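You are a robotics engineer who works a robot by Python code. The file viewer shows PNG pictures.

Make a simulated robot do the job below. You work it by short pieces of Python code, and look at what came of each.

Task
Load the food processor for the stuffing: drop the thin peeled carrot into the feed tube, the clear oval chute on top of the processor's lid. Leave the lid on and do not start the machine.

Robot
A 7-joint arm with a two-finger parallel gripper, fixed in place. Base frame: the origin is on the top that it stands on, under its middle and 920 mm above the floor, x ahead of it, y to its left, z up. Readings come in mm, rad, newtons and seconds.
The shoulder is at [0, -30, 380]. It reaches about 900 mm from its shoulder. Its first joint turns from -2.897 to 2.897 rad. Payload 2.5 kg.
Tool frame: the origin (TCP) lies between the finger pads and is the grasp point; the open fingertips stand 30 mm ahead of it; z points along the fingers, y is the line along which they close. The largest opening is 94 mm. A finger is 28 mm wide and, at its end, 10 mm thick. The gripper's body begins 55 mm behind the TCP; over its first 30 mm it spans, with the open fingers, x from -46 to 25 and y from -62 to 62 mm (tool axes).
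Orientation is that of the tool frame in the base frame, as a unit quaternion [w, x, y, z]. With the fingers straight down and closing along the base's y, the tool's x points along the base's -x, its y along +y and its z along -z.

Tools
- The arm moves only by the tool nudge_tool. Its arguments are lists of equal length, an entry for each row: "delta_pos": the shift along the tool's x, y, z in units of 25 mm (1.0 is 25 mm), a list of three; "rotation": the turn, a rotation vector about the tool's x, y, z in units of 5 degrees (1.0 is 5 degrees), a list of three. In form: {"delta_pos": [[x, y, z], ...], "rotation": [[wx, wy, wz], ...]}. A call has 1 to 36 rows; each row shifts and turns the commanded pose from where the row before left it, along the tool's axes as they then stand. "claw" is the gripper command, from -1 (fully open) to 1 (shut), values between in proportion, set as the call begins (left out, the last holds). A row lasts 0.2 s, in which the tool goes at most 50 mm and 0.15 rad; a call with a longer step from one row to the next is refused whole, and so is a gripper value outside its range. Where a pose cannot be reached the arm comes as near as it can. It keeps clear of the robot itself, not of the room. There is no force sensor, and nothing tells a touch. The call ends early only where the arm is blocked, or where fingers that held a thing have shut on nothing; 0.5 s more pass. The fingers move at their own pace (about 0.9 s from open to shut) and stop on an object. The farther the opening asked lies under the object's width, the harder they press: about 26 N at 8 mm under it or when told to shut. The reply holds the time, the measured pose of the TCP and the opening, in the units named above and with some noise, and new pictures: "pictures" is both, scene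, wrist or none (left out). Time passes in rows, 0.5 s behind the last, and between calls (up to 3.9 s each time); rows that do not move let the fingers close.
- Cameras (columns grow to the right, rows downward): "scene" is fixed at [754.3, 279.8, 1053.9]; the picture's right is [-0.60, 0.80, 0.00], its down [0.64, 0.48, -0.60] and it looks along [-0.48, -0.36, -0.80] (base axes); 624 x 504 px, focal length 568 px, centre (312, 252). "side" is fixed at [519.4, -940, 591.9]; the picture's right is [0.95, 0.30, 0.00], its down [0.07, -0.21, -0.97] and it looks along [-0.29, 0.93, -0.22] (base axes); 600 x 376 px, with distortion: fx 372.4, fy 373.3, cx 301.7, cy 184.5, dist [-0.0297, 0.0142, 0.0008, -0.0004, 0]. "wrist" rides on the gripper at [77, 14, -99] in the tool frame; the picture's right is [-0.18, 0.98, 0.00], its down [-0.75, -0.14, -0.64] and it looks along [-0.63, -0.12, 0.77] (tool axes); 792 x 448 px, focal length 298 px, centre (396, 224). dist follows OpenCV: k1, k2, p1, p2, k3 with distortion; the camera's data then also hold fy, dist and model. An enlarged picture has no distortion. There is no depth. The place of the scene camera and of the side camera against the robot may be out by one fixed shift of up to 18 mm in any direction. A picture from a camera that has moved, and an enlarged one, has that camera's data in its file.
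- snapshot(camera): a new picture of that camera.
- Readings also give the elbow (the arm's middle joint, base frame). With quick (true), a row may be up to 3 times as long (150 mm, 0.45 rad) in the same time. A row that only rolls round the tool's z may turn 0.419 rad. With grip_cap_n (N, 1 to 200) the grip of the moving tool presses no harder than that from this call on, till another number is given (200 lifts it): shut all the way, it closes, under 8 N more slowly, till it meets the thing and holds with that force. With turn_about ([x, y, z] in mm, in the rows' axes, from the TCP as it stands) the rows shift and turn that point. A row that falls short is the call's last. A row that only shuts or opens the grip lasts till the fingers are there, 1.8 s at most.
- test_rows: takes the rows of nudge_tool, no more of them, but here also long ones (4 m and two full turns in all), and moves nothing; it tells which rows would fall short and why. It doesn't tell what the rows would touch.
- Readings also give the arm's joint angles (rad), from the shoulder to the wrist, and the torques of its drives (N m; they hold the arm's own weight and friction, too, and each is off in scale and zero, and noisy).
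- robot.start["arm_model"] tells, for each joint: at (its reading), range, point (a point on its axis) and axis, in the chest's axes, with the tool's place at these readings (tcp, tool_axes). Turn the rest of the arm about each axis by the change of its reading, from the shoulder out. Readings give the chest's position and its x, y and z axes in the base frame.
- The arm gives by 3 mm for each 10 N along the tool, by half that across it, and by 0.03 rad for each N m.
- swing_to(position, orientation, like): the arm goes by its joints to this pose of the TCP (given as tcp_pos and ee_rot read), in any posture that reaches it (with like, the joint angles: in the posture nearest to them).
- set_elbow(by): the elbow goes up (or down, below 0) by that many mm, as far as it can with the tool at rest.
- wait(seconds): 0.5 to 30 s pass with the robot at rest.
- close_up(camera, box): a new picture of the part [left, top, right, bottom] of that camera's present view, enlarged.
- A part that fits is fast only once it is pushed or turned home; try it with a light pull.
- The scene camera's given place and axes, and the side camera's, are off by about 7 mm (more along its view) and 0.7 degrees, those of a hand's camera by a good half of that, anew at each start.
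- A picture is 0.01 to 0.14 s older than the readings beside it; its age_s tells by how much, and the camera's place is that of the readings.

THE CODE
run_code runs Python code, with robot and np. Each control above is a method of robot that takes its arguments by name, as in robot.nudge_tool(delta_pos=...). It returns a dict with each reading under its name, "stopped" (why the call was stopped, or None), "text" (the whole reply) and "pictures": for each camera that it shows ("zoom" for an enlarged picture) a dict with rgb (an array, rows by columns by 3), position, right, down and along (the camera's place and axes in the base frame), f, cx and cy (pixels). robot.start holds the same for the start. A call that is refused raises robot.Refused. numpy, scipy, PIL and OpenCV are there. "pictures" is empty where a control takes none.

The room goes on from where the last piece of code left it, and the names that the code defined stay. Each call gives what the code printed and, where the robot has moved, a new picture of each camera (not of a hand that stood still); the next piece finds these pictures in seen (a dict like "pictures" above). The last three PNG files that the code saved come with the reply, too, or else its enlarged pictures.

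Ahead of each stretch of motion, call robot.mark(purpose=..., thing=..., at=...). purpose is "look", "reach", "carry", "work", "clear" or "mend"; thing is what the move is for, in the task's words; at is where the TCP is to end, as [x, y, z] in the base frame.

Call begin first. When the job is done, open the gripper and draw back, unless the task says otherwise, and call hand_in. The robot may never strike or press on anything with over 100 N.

Request:
begin()

```text
The code runs in /workdir/runs/start0.
time: 0.0
tcp_pos: [315.6, -310.5, 601.4]
ee_rot: [-0.001, 0.001, 1.0, 0.0]
gripper_width: 94.3
joint angles: [0.723, 0.183, -0.007, 1.272, 0.002, 1.684, -0.73]
joint torques: [0.45, -11.6, 1.04, -7.7, -0.16, 0.04, -0.09]
elbow: [76.1, -99.3, 733.4]
chest position: [0.4, 0.1, 380.3]
chest axes: [[1.0, 0.0, 0.0], [0.0, 1.0, 0.0], [0.0, 0.0, 1.0]]
at 0 s; pictures: scene, wrist, side
```

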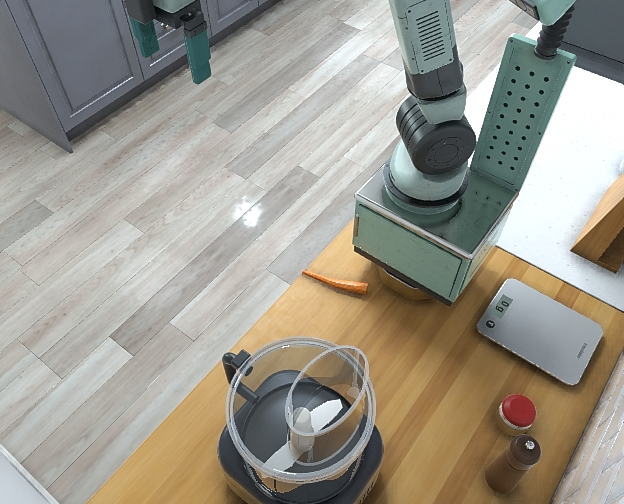

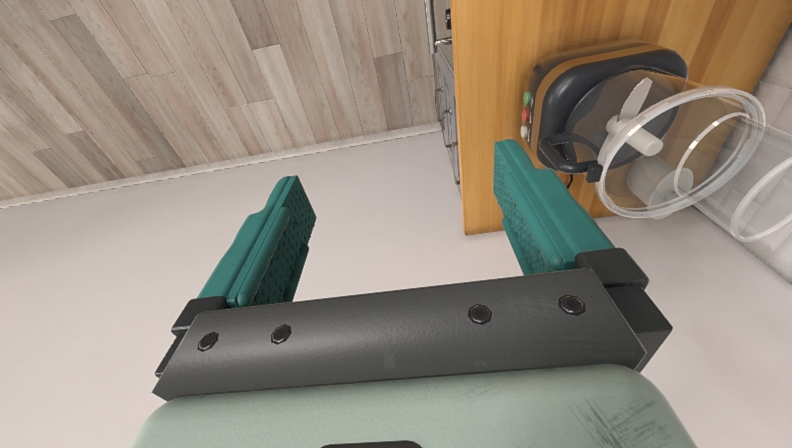

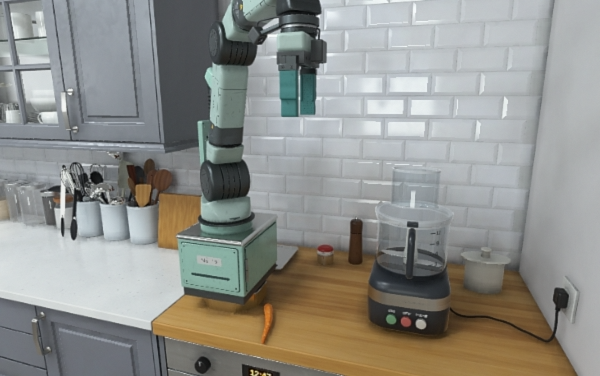

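```python
print(robot.start.keys())
print(robot.start['arm_model'])
for k,p in robot.start['pictures'].items():
    print(k,{a:b for a,b in p.items() if a!='rgb'})
from PIL import Image
z1=robot.close_up(camera='scene',box=[290,245,390,325])
z2=robot.close_up(camera='side',box=[220,290,320,355])
z3=robot.close_up(camera='scene',box=[210,320,400,504])
for z in (z1,z2,z3):
    print({a:b for a,b in z['pictures']['zoom'].items() if a!='rgb'}, z['pictures']['zoom']['rgb'].shape)
```

```text
dict_keys(['stopped', 'text', 'time', 'tcp_pos', 'ee_rot', 'gripper_width', 'joint angles', 'joint torques', 'elbow', 'chest position', 'chest axes', 'pictures', 'arm_model'])
{'at': [0.72274, 0.18378, -0.00768, 1.27287, 0.0014, 1.68494, -0.73007], 'range': [[-2.86234, 2.86234], [-1.46608, 2.05949], [-2.56563, 2.56563], [0.03491, 2.56563], [-2.86234, 2.86234], [-2.00713, 2.00713], [-3.00197, 3.00197]], 'point': [[0.0, -30.0, -110.0], [0.0, -30.0, 0.0], [15.0, -43.3, 107.9], [77.4, -98.7, 352.7], [151.1, -164.5, 401.6], [314.4, -310.6, 426.7], [314.4, -310.7, 356.7]], 'axis': [[0.0, 0.0, -1.0], [0.6614, 0.75, 0.0], [0.1371, -0.1209, 0.9832], [0.667, 0.7451, -0.0014], [0.7403, -0.6625, 0.114], [0.6669, 0.7452, 0.0], [0.0, -0.0001, -1.0]], 'slides': [False, False, False, False, False, False, False], 'tcp': [314.4, -310.7, 221.7], 'tool_axes': [[-1.0, -0.0001, 0.0], [-0.0001, 1.0, -0.0001], [0.0, -0.0001, -1.0]]}
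scene {'position': array([ 754.3,  279.8, 1053.9]), 'right': array([-0.6005,  0.7996,  0.    ]), 'down': array([ 0.6367,  0.4781, -0.605 ]), 'along': array([-0.4838, -0.3633, -0.7962]), 'f': 568.0, 'cx': 312.0, 'cy': 252.0, 'age_s': 0.066}
wrist {'position': array([ 237.7, -295. ,  701.6]), 'right': array([1.821e-01, 9.833e-01, 9.000e-04]), 'down': array([ 0.7538, -0.1403,  0.642 ]), 'along': array([ 0.6314, -0.1162, -0.7668]), 'f': 297.8, 'cx': 396.0, 'cy': 224.0, 'age_s': 0.033}
side {'position': array([ 519.4, -940. ,  591.9]), 'right': array([0.9546, 0.298 , 0.    ]), 'down': array([ 0.067 , -0.2146, -0.9744]), 'along': array([-0.2904,  0.9301, -0.2249]), 'f': 372.4, 'cx': 301.7, 'cy': 184.5, 'fy': 373.3, 'dist': array([-0.0297,  0.0142,  0.0008, -0.0004,  0.    ]), 'model': 'radial', 'age_s': 0.091}
{'position': array([ 754.3,  279.8, 1053.9]), 'right': array([-0.6005,  0.7996,  0.    ]), 'down': array([ 0.6367,  0.4781, -0.605 ]), 'along': array([-0.4838, -0.3633, -0.7962]), 'f': 3544.1, 'cx': 137.3, 'cy': 46.1, 'age_s': 0.066} (504, 624, 3)
{'position': array([ 519.4, -940. ,  591.9]), 'right': array([0.9546, 0.298 , 0.    ]), 'down': array([ 0.067 , -0.2146, -0.9744]), 'along': array([-0.2904,  0.9301, -0.2249]), 'f': 2136.9, 'cx': 482.8, 'cy': -604.9, 'age_s': 0.091} (377, 600, 3)
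{'position': array([ 754.3,  279.8, 1053.9]), 'right': array([-0.6005,  0.7996,  0.    ]), 'down': array([ 0.6367,  0.4781, -0.605 ]), 'along': array([-0.4838, -0.3633, -0.7962]), 'f': 1555.7, 'cx': 331.2, 'cy': -186.3, 'age_s': 0.066} (504, 624, 3)
at 0 s; pictures: 002_zoom.png, 003_zoom.png, 004_zoom.png
```

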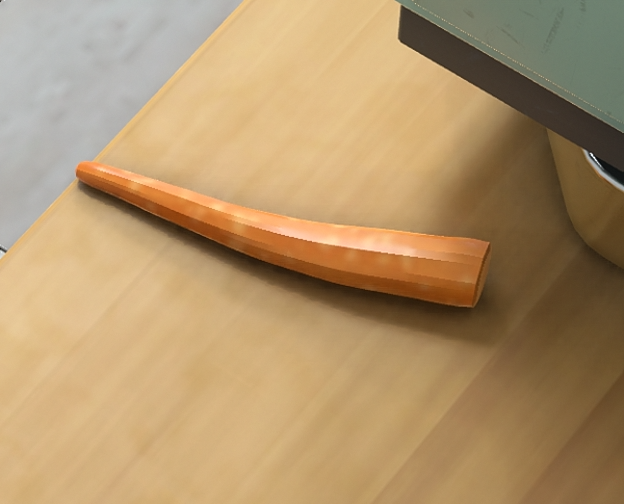

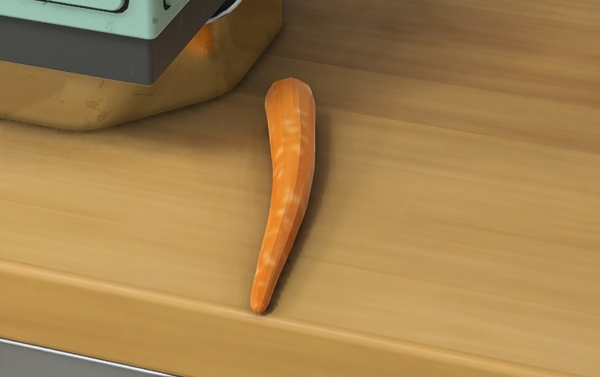

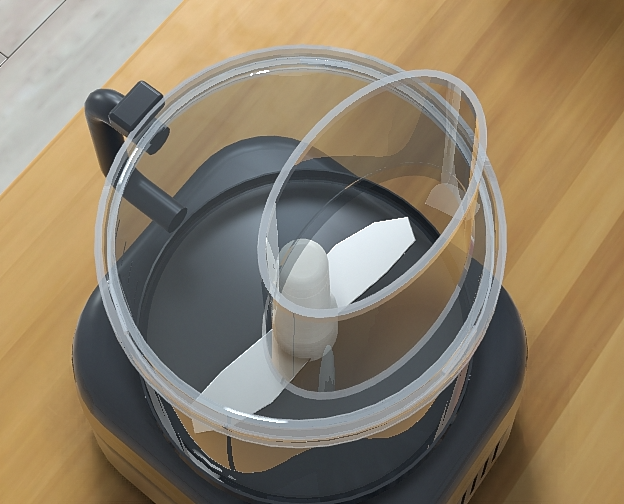

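```python
import cv2
def ray(p,u,v):
    fx=p['f']; fy=p.get('fy',fx)
    if 'dist' in p:
        K=np.array([[fx,0,p['cx']],[0,fy,p['cy']],[0,0,1.]])
        x,y=cv2.undistortPoints(np.array([[[u,v]]],float),K,np.array(p['dist']))[0,0]
    else:
        x=(u-p['cx'])/fx; y=(v-p['cy'])/fy
    d=np.array(p['along'])+x*np.array(p['right'])+y*np.array(p['down'])
    return np.array(p['position'],float),d/np.linalg.norm(d)
def tri(*rs):
    A=np.zeros((3,3));b=np.zeros(3)
    for o,d in rs:
        M=np.eye(3)-np.outer(d,d);A+=M;b+=M@o
    X=np.linalg.solve(A,b)
    return X,[round(float(np.linalg.norm(np.cross(X-o,d))),1) for o,d in rs]
def onz(r,z):
    o,d=r;return o+d*(z-o[2])/d[2]
def proj(p,X):
    X=np.atleast_2d(X)-p['position']
    x=X@p['right']/(X@p['along']);y=X@p['down']/(X@p['along'])
    if 'dist' in p:
        k1,k2,p1,p2,k3=p['dist'];r2=x*x+y*y;s=1+k1*r2+k2*r2**2+k3*r2**3
        x,y=x*s+2*p1*x*y+p2*(r2+2*x*x),y*s+p1*(r2+2*y*y)+2*p2*x*y
    return np.stack([p['cx']+p['f']*x,p['cy']+p.get('fy',p['f'])*y],1)
np.set_printoptions(precision=2,suppress=True)
Z1,Z2,Z3=[z['pictures']['zoom'] for z in (z1,z2,z3)]
print('tip',tri(ray(Z1,78,171),ray(Z2,258,308)))
print('butt',tri(ray(Z1,481,274),ray(Z2,290,100)))
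z4=robot.close_up(camera='side',box=[350,150,480,250])
z5=robot.close_up(camera='wrist',box=[580,60,792,260])
z6=robot.close_up(camera='side',box=[330,150,500,350])
Z4,Z5,Z6=[z['pictures']['zoom'] for z in (z4,z5,z6)]
```

```text
tip (array([ 175.86, -185.15,   -5.17]), [5.4, 5.4])
butt (array([131.08, -39.75,   3.99]), [5.8, 5.8])
at 0 s; pictures: 005_zoom.png, 006_zoom.png, 007_zoom.png
```

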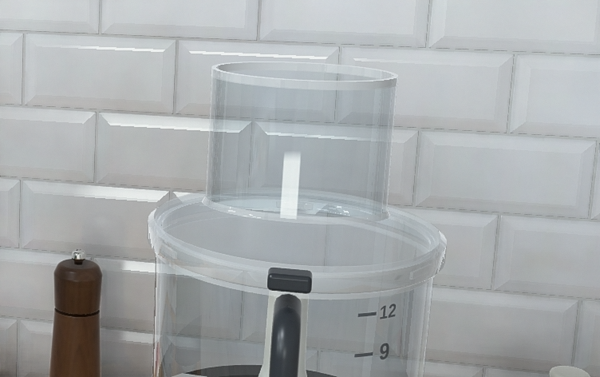

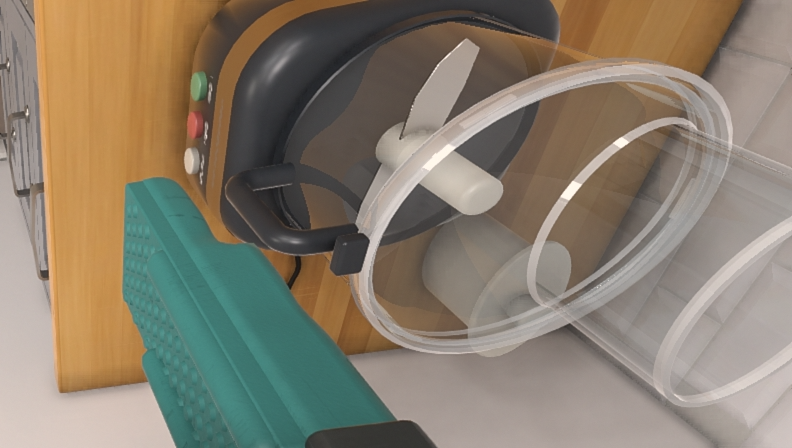

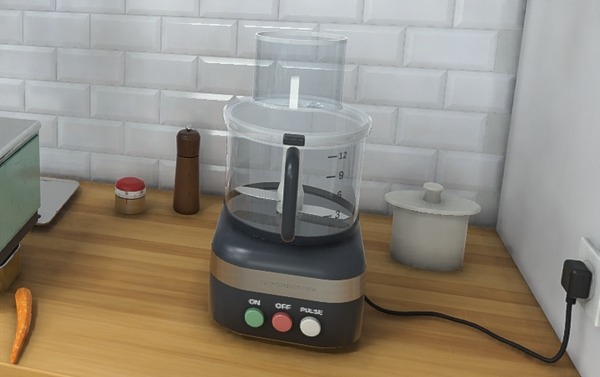

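```python
z7=robot.close_up(camera='scene',box=[110,0,230,96])
z8=robot.close_up(camera='side',box=[245,55,350,125])
z9=robot.close_up(camera='scene',box=[335,150,535,315])
Z7,Z8,Z9=[z['pictures']['zoom'] for z in (z7,z8,z9)]
```

```text
at 0 s; pictures: 008_zoom.png, 009_zoom.png, 010_zoom.png
```

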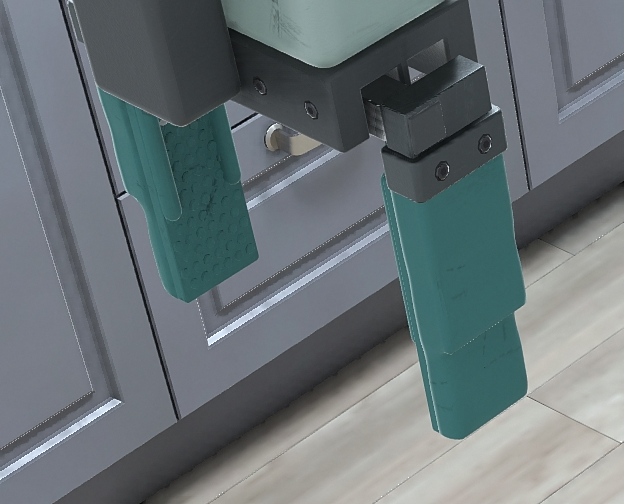

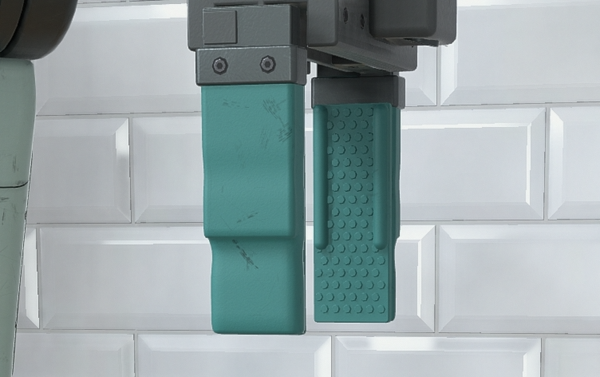

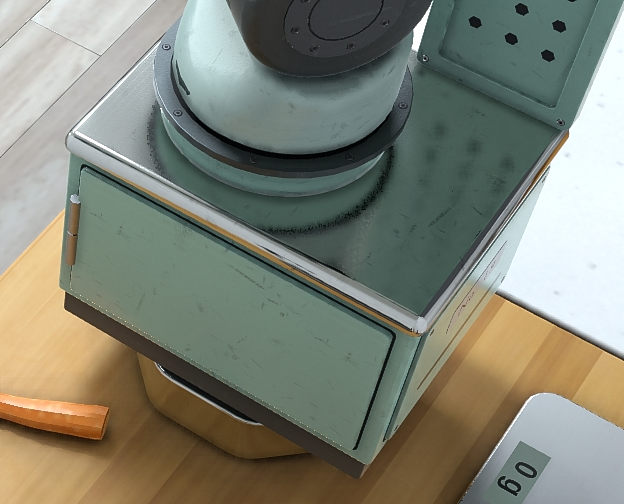

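```python
T=np.array([315,-310.6,601.5])
for nm,Z in (('scene',Z7),('side',Z8)):
    for sy in (-57,-47,47,57):
        print(nm,sy,proj(Z,[T+[-14,sy,-30],T+[14,sy,-30]]).ravel())
za=robot.close_up(camera='side',box=[160,195,320,320]);ZA=za['pictures']['zoom']
# tube rim
rim3=[(430,73),(400,76),(370,88),(340,106),(310,134),(285,170),(268,210),(261,250),(266,283),(285,305),(320,314),(360,308),(400,285),(440,244),(470,196),(483,150),(481,112),(462,83)]
for z in (380,400,420,440):
    P=np.array([onz(ray(Z3,*q),z) for q in rim3])
    e=cv2.fitEllipse(P[:,:2].astype(np.float32));q=proj(Z4,P)
    print(z,e,q.min(0),q.max(0))
```

```text
scene -57 [185.95 231.71 111.56 277.81]
scene -47 [210.47 243.92 136.16 290.44]
scene 47 [451.85 364.19 378.47 414.79]
scene 57 [478.75 377.59 405.49 428.66]
side -57 [196.42 304.35 284.6  305.31]
side -47 [208.08 303.3  295.04 304.22]
side 47 [302.43 294.72 379.48 295.42]
side 57 [311.1  293.93 387.22 294.62]
380 ((505.53558349609375, 118.07129669189453), (79.37846374511719, 135.88870239257812), 89.79100799560547) [186.01  89.95] [376.81 113.38]
400 ((512.9183959960938, 122.87108612060547), (77.02267456054688, 131.8557891845703), 89.7909927368164) [200.61  64.16] [386.62  84.83]
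420 ((520.3012084960938, 127.67086791992188), (74.66687774658203, 127.8228759765625), 89.7909927368164) [215.29  38.2 ] [396.45  56.23]
440 ((527.68408203125, 132.47064208984375), (72.31108093261719, 123.78997802734375), 89.79100036621094) [230.04  12.08] [406.32  27.57]
at 0 s; pictures: 011_zoom.png
```

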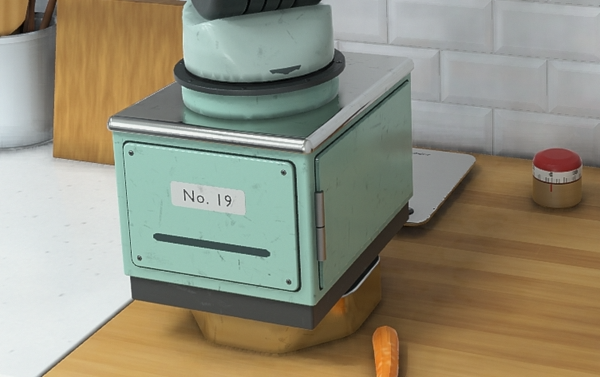

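```python
zb=robot.close_up(camera='scene',box=[460,385,580,490]);ZB=zb['pictures']['zoom']
zc=robot.close_up(camera='side',box=[290,210,390,275]);ZC=zc['pictures']['zoom']
zd=robot.close_up(camera='side',box=[190,0,380,130]);ZD=zd['pictures']['zoom']
```

```text
at 0 s; pictures: 012_zoom.png, 013_zoom.png, 014_zoom.png
```

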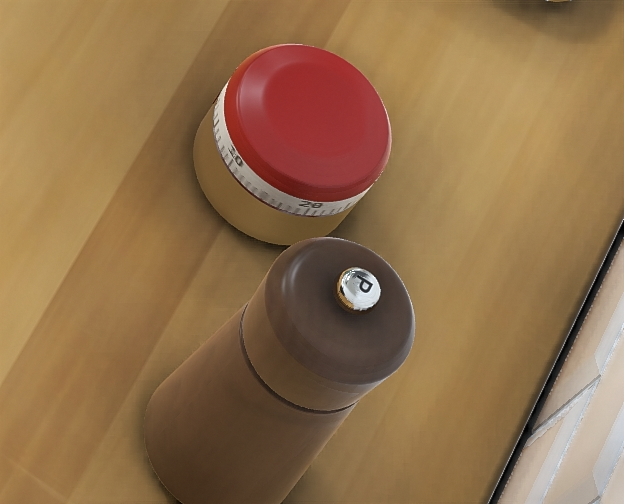

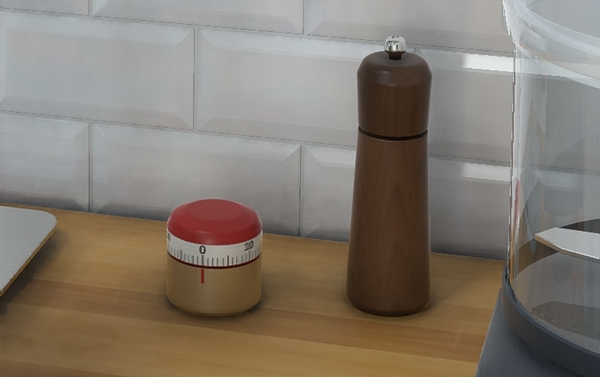

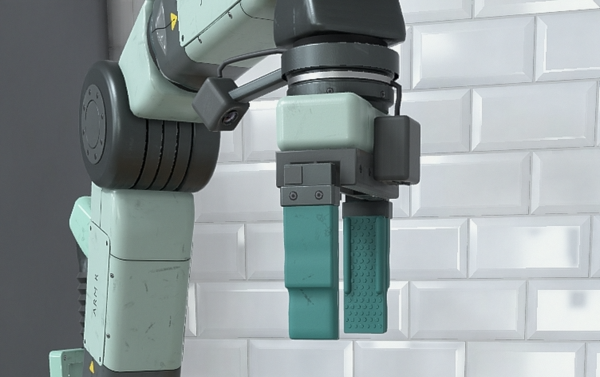

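```python
from scipy.spatial.transform import Rotation as Rot, Slerp
from scipy.optimize import least_squares
def adj(p,c):
    R=Rot.from_rotvec(np.radians(c[3:6])).as_matrix();q=dict(p)
    q['position']=p['position']+c[:3]
    for k in('right','down','along'):q[k]=R@p[k]
    return q
S,D,W=0,1,2
known=[(S,Z7,(259,259),T+[-14,-47,-30]),(S,Z7,(187,304),T+[14,-47,-30]),(S,Z7,(529,393),T+[-14,57,-30]),(S,Z7,(455,442),T+[14,57,-30]),
(D,Z8,(211,333),T+[-14,-57,-30]),(D,Z8,(298,335),T+[14,-57,-30]),(D,Z8,(313,321),T+[-14,47,-30]),(D,Z8,(389,322),T+[14,47,-30])]
pts={'tip':[(S,Z1,(78,171)),(D,Z2,(258,308))],
'butt':[(S,Z1,(481,274)),(D,Z2,(290,100))],
'knob':[(S,ZB,(359,289)),(D,ZC,(395,45))],
'timer':[(S,ZB,(313,112)),(D,ZC,(214,209))],
'millbase':[(S,ZB,(229,438)),(D,ZC,(388,297))],
'bt1':[(S,Z9,(70,135)),(D,ZA,(305,143))],
'bt2':[(S,Z9,(420,322)),(D,ZA,(410,62))],
'bb1':[(S,Z9,(65,308)),(D,ZA,(313,328))],
'bb2':[(S,Z9,(360,478)),(D,ZA,(408,220))],
'ring':[(S,Z9,(284,68)),(D,ZA,(260,67))],
'latch':[(S,Z3,(135,103)),(D,Z4,(290,272)),(W,Z5,(357,251))]}
pts.pop('ring')
names=list(pts)
X0=np.array([tri(*[ray(Z,*uv) for c,Z,uv in pts[n]])[0] for n in names])
rim4=[(213,69),(240,77),(300,82),(360,82),(396,76),(370,68),(300,63),(245,63)]
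rim5=[(790,222),(740,255),(700,296),(672,340),(661,378),(675,400),(710,399),(750,384),(785,362)]
def ell(e,n=720):
    t=np.linspace(0,2*np.pi,n);c,s=np.cos(e[5]),np.sin(e[5])
    a=e[3]*np.cos(t);b=e[4]*np.sin(t)
    return np.stack([e[0]+c*a-s*b,e[1]+s*a+c*b,0*t+e[2]],1)
def dcurve(q,uv):
    a=q[:-1];d=q[1:]-a;t=np.clip(((uv-a)*d).sum(1)/(d*d).sum(1),0,1)
    e=np.linalg.norm(a+t[:,None]*d-uv,axis=1);i=e.argmin();w=uv-a[i]
    return e[i]*np.sign(d[i,0]*w[1]-d[i,1]*w[0])
def res(v):
    C=v[:18].reshape(3,6).copy();sh=v[18:21];e=v[21:27];X=dict(zip(names,v[27:].reshape(-1,3)))
    r=list(sh/9)
    for i in range(3):
        k=1 if i<2 else .55
        r+=list(C[i,:3]/(4.5*k))+list(C[i,3:]/(.45*k))
    C[:2,:3]+=sh
    for c,Z,uv,P in known:r+=list((proj(adj(Z,C[c]),P)[0]-uv)/3)
    for n in names:
        for c,Z,uv in pts[n]:r+=list((proj(adj(Z,C[c]),X[n])[0]-uv)/3)
    for c,Z,rim in((S,Z3,rim3),(D,Z4,rim4),(W,Z5,rim5)):
        q=proj(adj(Z,C[c]),ell(e));r+=[dcurve(q,np.array(uv))/3 for uv in rim]
    r+=[X['millbase'][2]/2,(X['butt'][2]-13)/3,(X['tip'][2]-5)/2]
    return np.array(r)
v0=np.r_[np.zeros(21),513,123,400,66,38,0,X0.ravel()]
o=least_squares(res,v0,x_scale='jac');v=o.x
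C=v[:18].reshape(3,6).copy();C[:2,:3]+=v[18:21]
sd=np.sqrt(np.diag(np.linalg.inv(o.jac.T@o.jac)))
print(o.cost,C,v[18:21],'tube',v[21:27],sd[21:27])
for n,x,s in zip(names,v[27:].reshape(-1,3),sd[27:].reshape(-1,3)):print(n,x,s)
Z1a=adj(Z1,C[0])
for (a,b) in [((88,161),(80,181)),((160,181),(150,212)),((230,203),(218,243)),((295,219),(285,267)),((360,227),(350,287)),((425,234),(415,298)),((489,241),(473,308))]:
    A=onz(ray(Z1a,*a),10);B=onz(ray(Z1a,*b),10);o_,d_=ray(Z1a,*a);w=np.linalg.norm(np.cross(A-B,d_))
    print(onz(ray(Z1a,*((np.array(a)+b)/2)),w/2),w)
```

```text
10.071065576468861 [[ 4.23 -9.47  3.77  0.01  0.    0.25]
 [ 0.28 -9.47  7.18  0.09  0.26  0.09]
 [ 0.32 -0.18 -0.4  -0.19  0.09  0.01]] [ 2.   -8.42  4.87] tube [520.21 114.04 410.4   65.58  38.32   0.01] [1.83 2.24 1.52 0.66 0.5  0.02]
tip [ 178.49 -196.02    3.99] [3.01 2.5  1.56]
butt [133.26 -51.13  13.11] [3.22 2.69 1.82]
knob [319.03 362.1  173.74] [3.28 3.33 2.66]
timer [210.09 331.79  60.76] [3.72 3.5  2.79]
millbase [315.81 364.55   0.61] [3.73 3.71 1.75]
bt1 [  94.35 -124.54  235.57] [2.92 2.62 2.57]
bt2 [ 93.25 126.13 234.25] [3.56 2.9  3.23]
bb1 [  90.86 -117.77   53.15] [3.62 3.06 3.08]
bb2 [ 88.19 123.59  50.14] [4.12 3.38 3.7 ]
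latch [518.9  -39.72 305.65] [1.93 2.28 1.98]
[ 177.5  -194.04    3.88] 7.767398112189444
[ 172.   -165.87    5.84] 11.670654187378709
[ 167.18 -138.54    7.43] 14.867078401888943
[ 160.62 -114.18    8.68] 17.366885565044885
[152.71 -91.55  10.73] 21.456600665131006
[142.33 -70.78  11.4 ] 22.798742634724128
[132.71 -51.35  12.1 ] 24.203333795403438
at 0 s; pictures: none, as the robot has not moved
```

```python
def quatR(q):return Rot.from_quat([q[1],q[2],q[3],q[0]])
def graspR(az,tilt):
    u=np.array([np.cos(np.radians(az)),np.sin(np.radians(az)),0]);t=np.radians(tilt);k=np.array([0,0,1.])
    z=np.sin(t)*u-np.cos(t)*k;x=np.cos(t)*u+np.sin(t)*k
    return Rot.from_matrix(np.stack([x,np.cross(z,x),z],1))
def rows(p0,R0,poses):
    dp=[];dr=[]
    for p,R in poses:
        dp.append((R0.inv().apply(p-p0)/25).tolist());dr.append((np.degrees((R0.inv()*R).as_rotvec())/5).tolist());p0,R0=p,R
    return dict(delta_pos=dp,rotation=dr)
def ease(n):return (1-np.cos(np.pi*np.arange(1,n+1)/n))/2
def bez(P,s):
    from math import comb
    P=np.array(P,float);m=len(P)-1;t=np.linspace(0,1,1001)
    B=sum(comb(m,i)*(t**i*(1-t)**(m-i))[:,None]*P[i] for i in range(m+1))
    L=np.r_[0,np.cumsum(np.linalg.norm(np.diff(B,axis=0),axis=1))];L/=L[-1]
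    return np.stack([np.interp(s,L,B[:,k]) for k in range(3)],1)
def path(P,R0,R1,n,r0=0,r1=1):
    s=ease(n);sl=Slerp([0,1],Rot.concatenate([R0,R1]))
    return [(p,sl(np.clip((a-r0)/(r1-r0),0,1))) for p,a in zip(bez(P,s),s)]
def steps(r):return np.linalg.norm(r['delta_pos'],axis=1).max()*25,np.radians(np.linalg.norm(r['rotation'],axis=1).max()*5)
AM=robot.start['arm_model']
def fk(q):
    R=Rot.identity();t=np.zeros(3);J=[]
    for i in range(7):
        p=np.array(AM['point'][i]);a=np.array(AM['axis'][i]);J.append(R.apply(p)+t+[0,0,380])
        Ri=Rot.from_rotvec(a/np.linalg.norm(a)*(q[i]-AM['at'][i]));t=t+R.apply(p-Ri.apply(p));R=R*Ri
    return R.apply(AM['tcp'])+t+[0,0,380],R*Rot.from_matrix(np.array(AM['tool_axes']).T),np.array(J)
def ik(p,R,q0):
    def f(q):
        a,b,_=fk(q);return np.r_[a-p,300*(b*R.inv()).as_rotvec(),2*(q-q0)]
    return least_squares(f,q0).x
cp=np.array([315.,-310.6,601.5]);cR=Rot.from_matrix(np.diag([-1.,1,-1]))
TILT=47;Rg=graspR(109.5,TILT)
corner=np.array([-14,0,30.])
pg=np.array([155,-98,2.])-Rg.apply(corner)
ppre=pg+np.array([8,-22,65])
print(pg,ppre)
P1=path([cp,ppre+[40,-70,130],ppre],cR,Rg,20,0,.92)
P2=path([ppre,pg],Rg,Rg,6)
r=rows(cp,cR,P1+P2);print(steps(r));print(robot.test_rows(**r)['text'])
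q=np.array(AM['at'])
for p,R in (P1+P2)[1::2]:
    q=ik(p,R,q);J=fk(q)[2];print(p,q,J[3],J[5])
```

```text
[ 159.14 -109.68   32.7 ] [ 167.14 -131.68   97.7 ]
(np.float64(43.44109242049733), np.float64(0.12317200787410511))
would fall short: row 19, 20, 21, 22, 23, 24, 25, 26 (row 19: the arm would meet the robot's body; short by 4.0 mm and 0.0 rad; no clear posture reaches the last pose from here; it does with the tool turned by [0.436, -0.122, -0.279] rad about the base axes)
[ 311.37 -306.93  588.93] [ 0.72  0.18 -0.01  1.32 -0.    1.67 -0.7 ] [ 75.49 -96.49 733.54] [ 315.21 -309.65  793.87]
[ 300.84 -296.17  552.47] [ 0.71  0.16 -0.02  1.46 -0.    1.61 -0.6 ] [ 71.26 -91.94 735.24] [ 315.29 -307.67  756.64]
[ 284.44 -279.09  495.78] [ 0.7   0.16 -0.03  1.65  0.01  1.53 -0.47] [ 70.98 -90.98 735.46] [ 313.59 -305.92  696.92]
[ 263.78 -256.9   424.56] [ 0.69  0.19 -0.04  1.85  0.04  1.43 -0.31] [ 81.07 -99.29 731.76] [ 307.71 -305.29  618.86]
[ 240.88 -231.2   345.95] [ 0.69  0.29 -0.07  2.02  0.1   1.29 -0.17] [ 105.76 -120.71  720.14] [ 295.52 -305.25  529.14]
[ 218.   -203.95  267.86] [ 0.7   0.44 -0.09  2.16  0.19  1.14 -0.08] [ 142.77 -155.32  694.68] [ 276.79 -304.02  436.85]
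[ 197.39 -177.38  198.14] [ 0.73  0.63 -0.1   2.23  0.31  1.   -0.05] [ 180.09 -197.36  653.25] [ 254.08 -299.99  352.35]
[ 181.1  -154.21  143.63] [ 0.78  0.81 -0.08  2.26  0.41  0.9  -0.04] [ 204.72 -235.88  605.42] [ 232.23 -293.31  285.28]
[ 170.7  -137.77  109.32] [ 0.8   0.91 -0.05  2.28  0.46  0.79 -0.08] [ 216.2  -254.67  574.64] [ 220.79 -279.04  249.17]
[ 167.14 -131.68   97.7 ] [ 0.8   0.95 -0.04  2.29  0.47  0.75 -0.1 ] [ 219.67 -260.43  563.72] [ 217.23 -272.95  237.55]
[ 165.14 -126.18   81.45] [ 0.81  1.   -0.02  2.28  0.48  0.71 -0.11] [ 224.6  -267.87  547.58] [ 215.23 -267.45  221.3 ]
[ 161.14 -115.18   48.95] [ 0.83  1.1   0.    2.26  0.51  0.63 -0.14] [ 232.44 -281.48  513.56] [ 211.23 -256.46  188.8 ]
[ 159.14 -109.68   32.7 ] [ 0.83  1.15  0.02  2.24  0.52  0.59 -0.15] [ 235.44 -287.39  495.86] [ 209.23 -250.96  172.55]
at 0 s; pictures: scene, wrist, side
```

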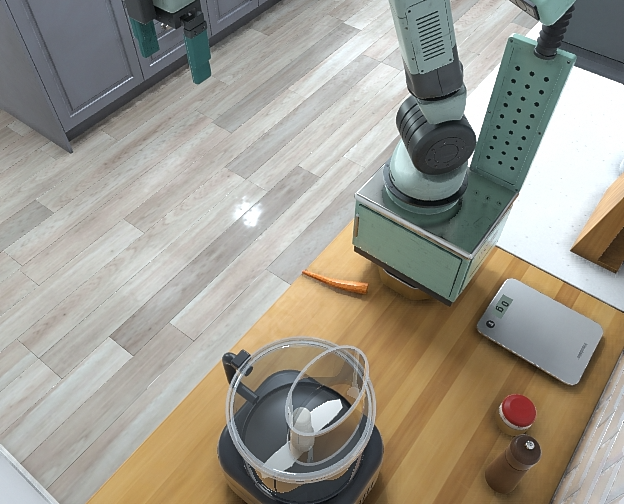

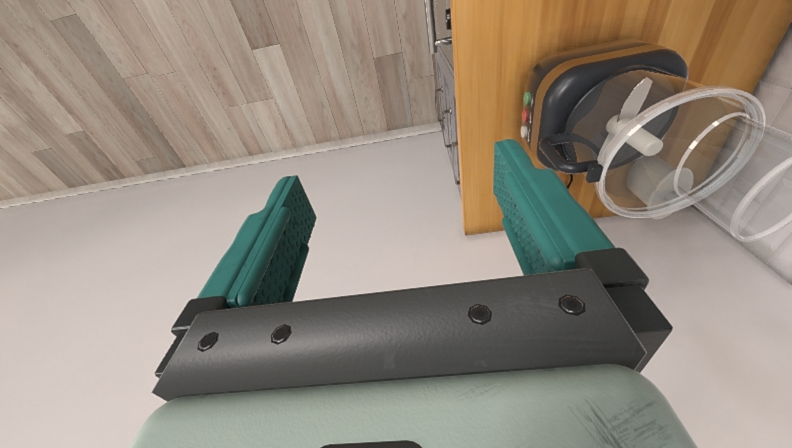

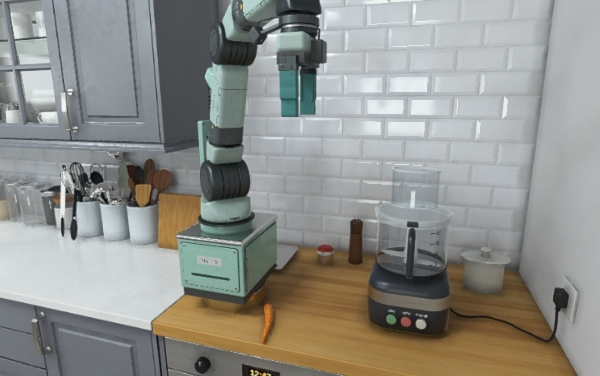

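```python
def testg(xy,az,tilt,roll=0,off=(8,-22,65)):
    R=graspR(az,tilt);u=np.array([np.cos(np.radians(az)),np.sin(np.radians(az)),0])
    R=Rot.from_rotvec(u*np.radians(roll))*R
    g=np.array([*xy,2.])-R.apply(corner);pre=g+off
    P=path([cp,pre+[40,-70,130],pre],cR,R,20,0,.92)+path([pre,g],R,R,6)
    return g,robot.test_rows(**rows(cp,cR,P))['text']
for a in [((155,-98),115,47),((155,-98),120,47),((155,-98),110,55),((155,-98),110,47,6),((155,-98),114,50,5),((158,-106),110,47),((161,-114),108,47),((161,-114),112,50),((165,-98),110,47),((170,-98),110,47)]:
    print(a,*testg(*a))
```

```text
((155, -98), 115, 47) [ 160.24 -109.23   32.7 ] would fall short: row 21, 22, 23, 24, 25, 26 (row 21: the arm would meet the robot's body; short by 4.0 mm and 0.0 rad; no clear posture reaches the last pose from here; it does with the tool turned by [-0.07, 0.157, 0.192] rad about the base axes)
((155, -98), 120, 47) [ 161.2  -108.73   32.7 ] would fall short: row 21, 22, 23, 24, 25, 26 (row 21: the arm would meet the robot's body; short by 3.0 mm and 0.0 rad; another posture of the arm reaches the last pose)
((155, -98), 110, 55) [ 160.66 -113.55   30.68] would fall short: row 21, 22, 23, 24, 25, 26 (row 21: the arm would meet the robot's body; short by 4.0 mm and 0.0 rad; another posture of the arm reaches the last pose)
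((155, -98), 110, 47, 6) [ 162.25 -108.55   32.53] would fall short: row 22, 23, 24, 25, 26 (row 22: the arm would meet the robot's body; short by 13.0 mm and 0.0 rad; no clear posture reaches the last pose from here; it does with the tool turned by [-0.035, 0.175, 0.192] rad about the base axes)
((155, -98), 114, 50, 5) [ 163.08 -109.71   31.89] would fall short: row 22, 23, 24, 25, 26 (row 22: the arm would meet the robot's body; short by 13.0 mm and 0.0 rad; no clear posture reaches the last pose from here; it does with the tool turned by [-0.052, 0.157, 0.192] rad about the base axes)
((158, -106), 110, 47) [ 162.24 -117.65   32.7 ] would fall short: row 22, 23, 24, 25, 26 (row 22: the arm would meet the robot's body; short by 9.0 mm and 0.0 rad; another posture of the arm reaches the last pose)
((161, -114), 108, 47) [ 164.83 -125.79   32.7 ] would fall short: row 24 (row 24: the arm would meet the robot's body; short by 14.0 mm and 0.0 rad; another posture of the arm reaches the last pose)
((161, -114), 112, 50) [ 166.24 -126.96   32.01] every row is in reach
((165, -98), 110, 47) [ 169.24 -109.65   32.7 ] every row is in reach
((170, -98), 110, 47) [ 174.24 -109.65   32.7 ] every row is in reach
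at 0 s; pictures: scene, wrist, side
```

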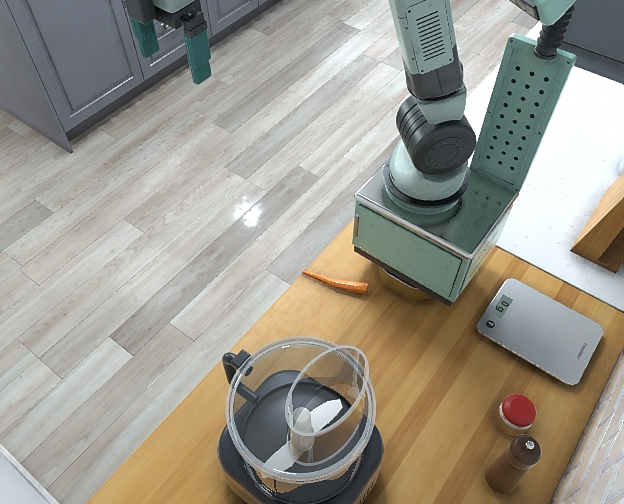

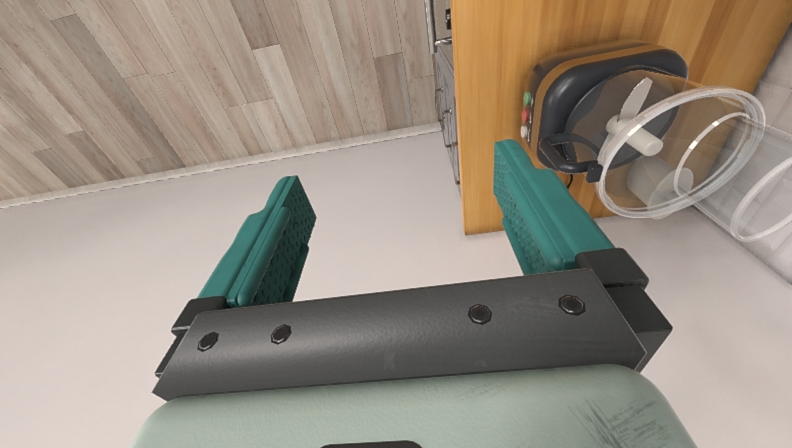

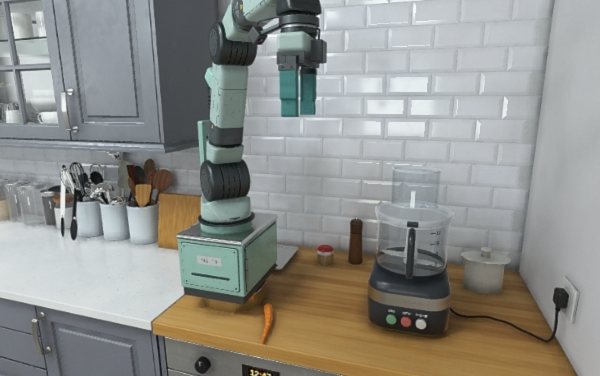

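```python
TILT=50;Rg=graspR(111,TILT)
pg=np.array([161,-114,2.])-Rg.apply(corner)
ppre=pg+np.array([10,-24,60])
P1=path([cp,ppre+[40,-70,130],ppre],cR,Rg,20,0,.92)
r=rows(cp,cR,P1);t=robot.test_rows(**r)['text'];print(steps(r),t)
if t.startswith('every'):
    robot.mark(purpose='reach',thing='thin peeled carrot',at=ppre.tolist())
    a=robot.nudge_tool(**r,claw=0.0,pictures='both');print(a['text']);cp,cR=P1[-1]
    print(cp,np.degrees((quatR(a['ee_rot'])*cR.inv()).as_rotvec()))
    WP=a['pictures']['wrist']
```

```text
(np.float64(43.23582985992197), np.float64(0.12368365427217641)) every row is in reach
time: 4.3
tcp_pos: [175.2, -150.7, 91.8]
ee_rot: [-0.349, 0.512, 0.748, 0.238]
gripper_width: 46.6
joint angles: [0.799, 0.991, -0.063, 2.182, 0.421, 0.864, -0.08]
joint torques: [0.45, -16.25, 0.94, -0.47, -0.14, 0.97, -0.03]
elbow: [224.6, -264.2, 553.0]
joints allow a turn about the tool's z of: [3.84, -4.538]
chest position: [0.4, 0.1, 380.3]
chest axes: [[1.0, 0.0, 0.0], [0.0, 1.0, 0.0], [0.0, 0.0, 1.0]]
[ 176.01 -151.05   92.01] [-0.05  0.06  0.25]
at 4 s; pictures: scene, wrist, side
```

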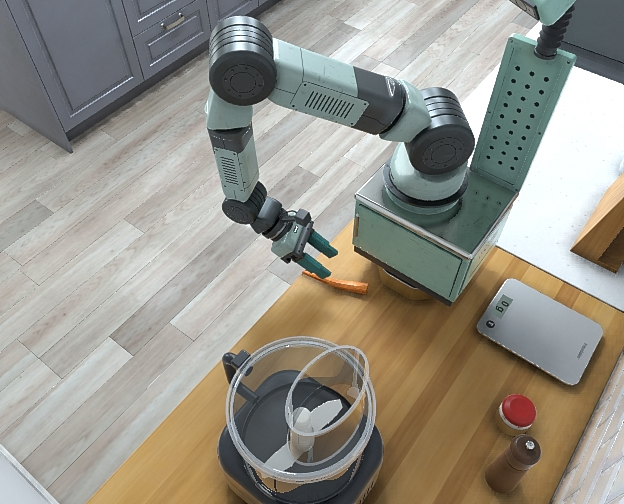

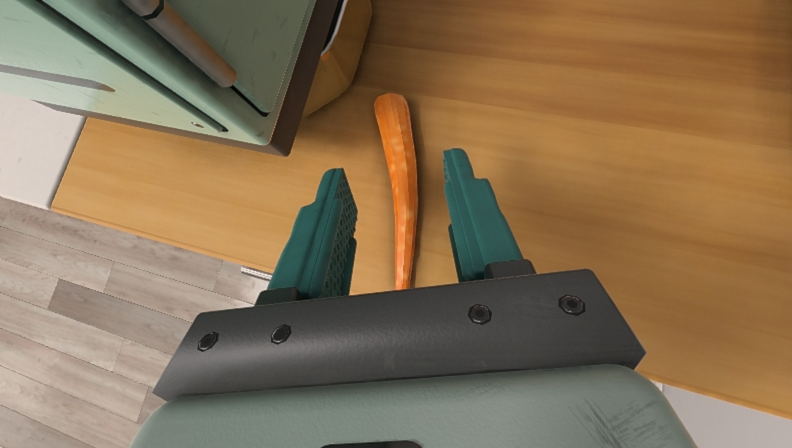

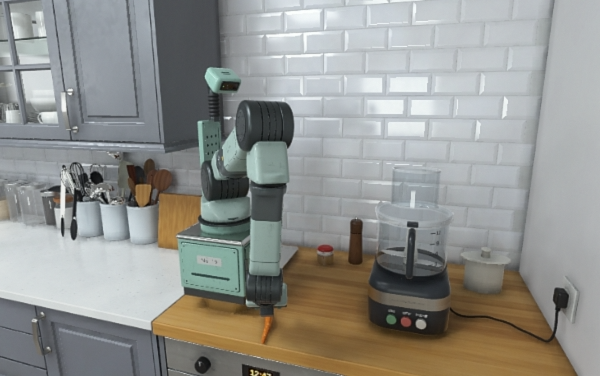

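```python
ze=robot.close_up(camera='wrist',box=[220,85,580,295]);ZE=ze['pictures']['zoom']
zf=robot.close_up(camera='scene',box=[265,210,385,305]);ZF=zf['pictures']['zoom']
Rm=quatR(a['ee_rot']);pm=np.array(a['tcp_pos'])
for sy in(-23.3,23.3):
    P=pm+Rm.apply([[14,sy,30],[-14,sy,30]])
    print(proj(ZE,P).ravel(),proj(adj(ZF,C[0]),P).ravel())
print(proj(ZE,np.array([[172,-166,6],[167,-138.5,7.4],[160.6,-114,8.7],[152.7,-91.5,10.7],[142.3,-70.8,11.4],[132.7,-51.4,12.1]])))
print(robot.test_rows(**rows(cp,cR,path([cp,pg],cR,Rg,6)))['text'])
```

```text
[275.48 166.54 307.86 262.86] [374.57 237.67 331.2  258.93]
[478.86 130.82 489.6  234.42] [345.89 326.49 302.02 346.75]
[[403.43 371.34]
 [408.1  287.8 ]
 [406.63 214.18]
 [399.39 146.39]
 [384.71  85.44]
 [371.78  30.15]]
every row is in reach
at 4 s; pictures: scene, wrist, side, 031_zoom.png, 032_zoom.png
```

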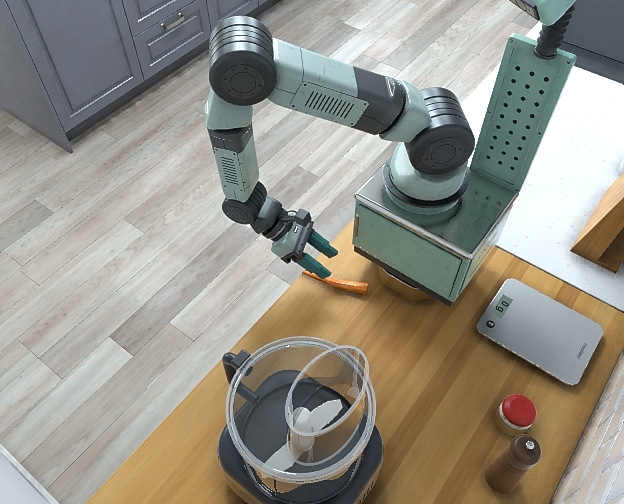

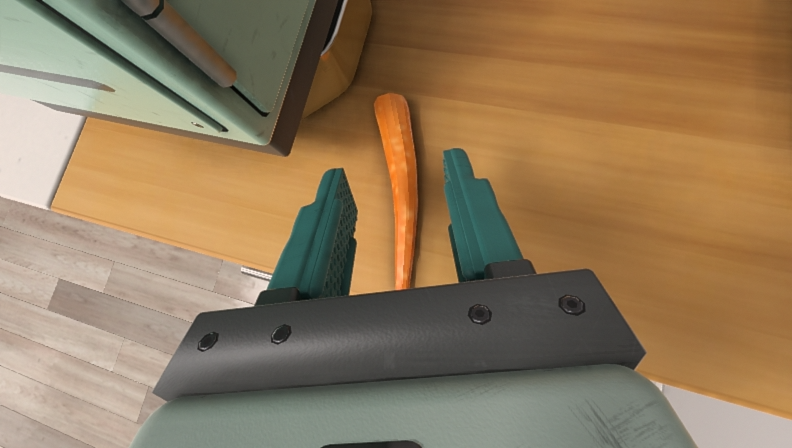

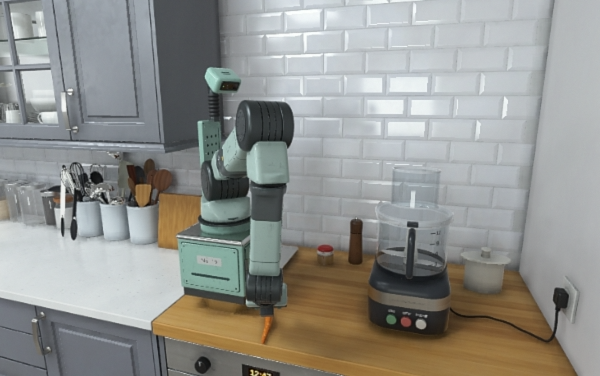

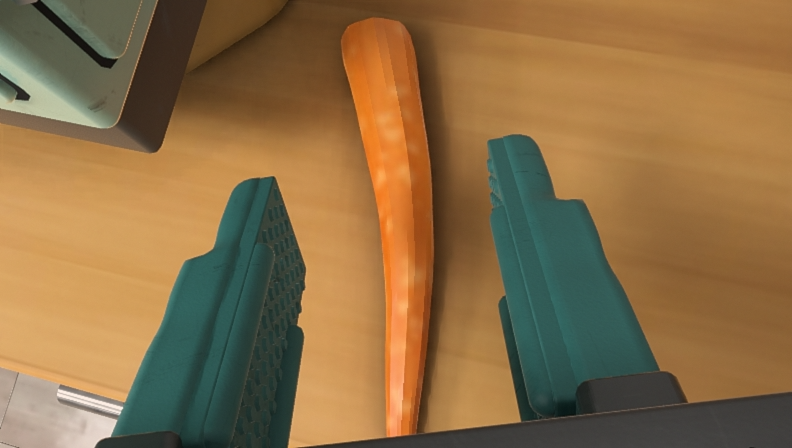

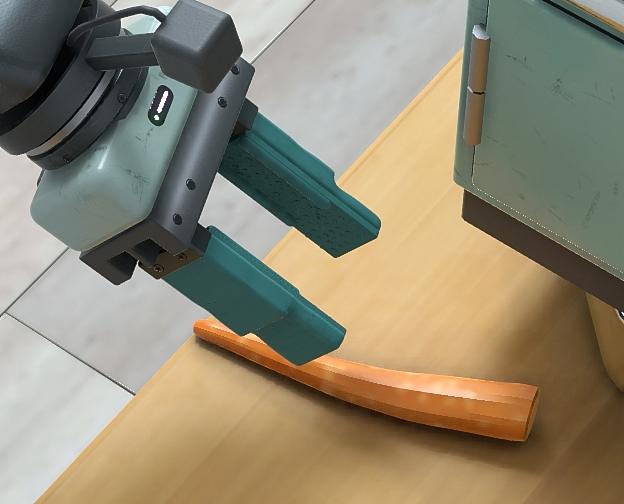

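```python
pg=np.array([161.3,-114,1.6])-Rg.apply(corner)
P2=path([cp,pg],cR,Rg,6);r=rows(cp,cR,P2)
robot.mark(purpose='reach',thing='thin peeled carrot',at=pg.tolist())
a=robot.nudge_tool(**r);print(a['text']);cp,cR=P2[-1]
if a['stopped'] is None and np.linalg.norm(np.array(a['tcp_pos'])-pg)<3:
    a=robot.nudge_tool(delta_pos=[[0,0,0]],rotation=[[0,0,0]],claw=1,grip_cap_n=18);print(a['text'])
zg=robot.close_up(camera='scene',box=[280,230,380,310]);ZG=zg['pictures']['zoom']
zh=robot.close_up(camera='wrist',box=[220,65,580,295]);ZH=zh['pictures']['zoom']
```

```text
time: 5.9
tcp_pos: [165.4, -126.2, 31.5]
ee_rot: [-0.349, 0.513, 0.747, 0.239]
gripper_width: 46.6
joint angles: [0.813, 1.166, -0.019, 2.154, 0.469, 0.716, -0.126]
joint torques: [0.21, -16.2, 1.44, -0.52, -0.18, 1.03, 0.01]
elbow: [242.0, -285.5, 489.8]
joints allow a turn about the tool's z of: [3.84, -4.363]
chest position: [0.4, 0.1, 380.3]
chest axes: [[1.0, 0.0, 0.0], [0.0, 1.0, 0.0], [0.0, 0.0, 1.0]]
time: 7.5
tcp_pos: [165.5, -126.2, 31.3]
ee_rot: [-0.349, 0.512, 0.748, 0.24]
gripper_width: 23.6
joint angles: [0.813, 1.168, -0.017, 2.154, 0.469, 0.716, -0.127]
joint torques: [0.32, -16.24, 1.36, 0.54, -0.24, 0.95, -0.03]
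elbow: [241.4, -286.6, 490.8]
joints allow a turn about the tool's z of: [3.84, -4.363]
chest position: [0.4, 0.1, 380.3]
chest axes: [[1.0, 0.0, 0.0], [0.0, 1.0, 0.0], [0.0, 0.0, 1.0]]
at 8 s; pictures: scene, wrist, side, 037_zoom.png, 038_zoom.png
```

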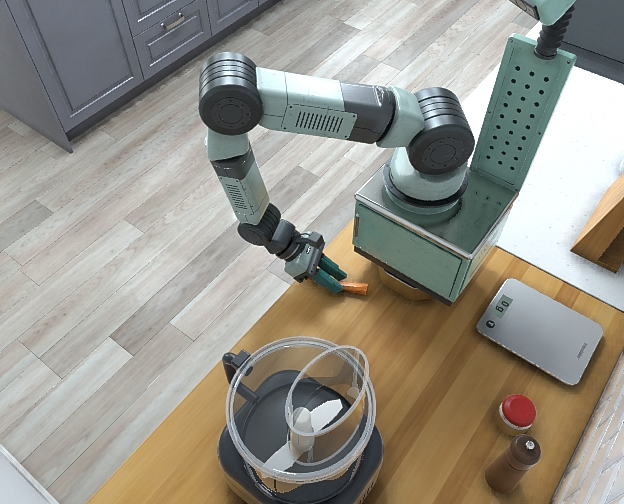

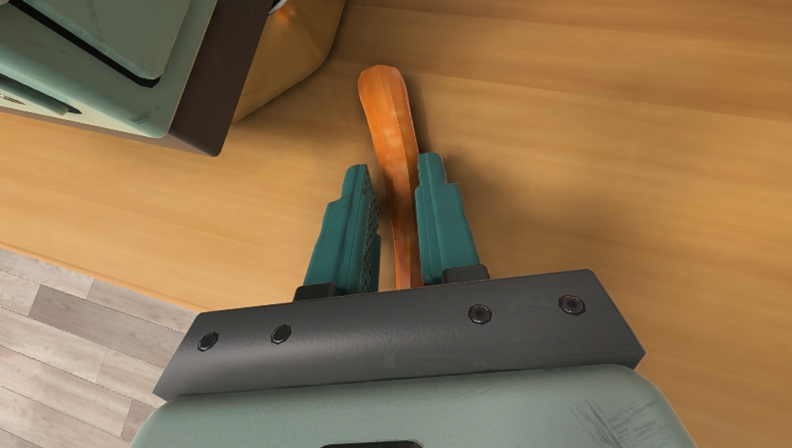

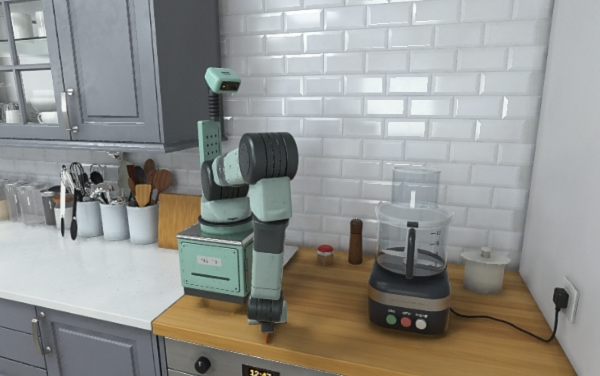

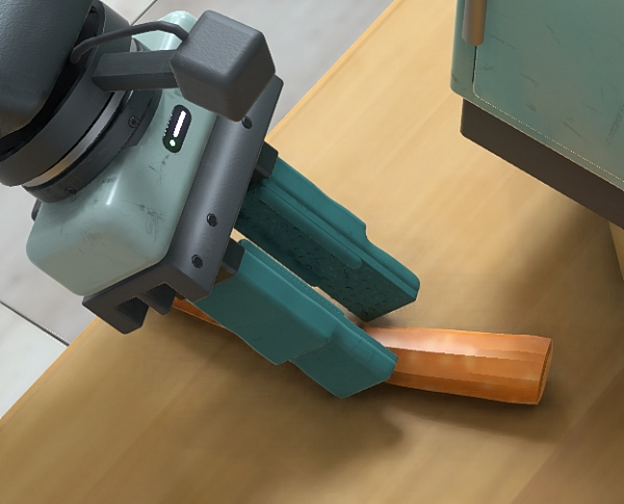

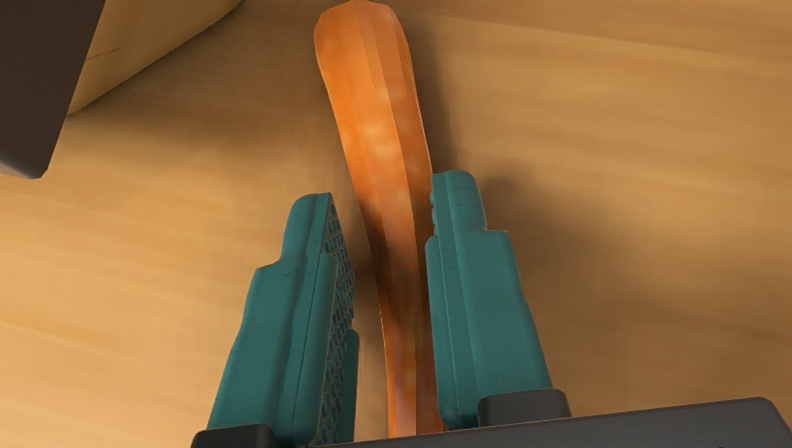

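```python
def edges(Z,ys,x0=280,x1=470):
    im=Z['rgb'].astype(float);out=[]
    for y in ys:
        row=im[y-1:y+2,x0:x1].mean(0);m=(row[:,1]/(row[:,0]+1)<0.62)&(row[:,0]>120)
        i=np.where(m)[0]
        if len(i)==0:continue
        A=onz(ray(Z,x0+i[0],y),10);B=onz(ray(Z,x0+i[-1]+1,y),10);out.append((A,B))
    return out
u=np.array([np.cos(np.radians(111)),np.sin(np.radians(111)),0]);w=Rg.apply([0,1,0])
for Z in(ZE,ZH):
    for A,B in edges(Z,range(40,420,40)):print(round((A-pg)@u,1),round((A-pg)@w,1),'|',round((B-pg)@u,1),round((B-pg)@w,1))
    print()
print(robot.snapshot(camera='wrist')['text'])
```

```text
82.5 -16.0 | 77.2 9.4
66.5 -15.1 | 61.6 9.9
50.8 -13.6 | 46.5 9.3
35.5 -12.1 | 31.6 9.5
20.6 -10.7 | 17.3 8.6
6.2 -10.3 | 3.4 7.4
-7.7 -10.2 | -10.1 5.3
-21.2 -11.5 | -23.1 2.3
-34.2 -13.8 | -35.9 -0.7
-47.1 -15.0 | -48.5 -4.0

81.0 -14.9 | 75.4 11.2
68.2 -13.5 | 62.9 11.9
55.6 -11.7 | 51.0 12.0
43.4 -9.8 | 39.3 12.6
31.5 -7.8 | 28.9 7.0
19.1 -0.3 | 18.0 6.2
-12.1 -4.8 | -12.5 -1.3
-22.0 -6.0 | -22.9 1.2

taken
at 8 s; pictures: none, as the robot has not moved
```

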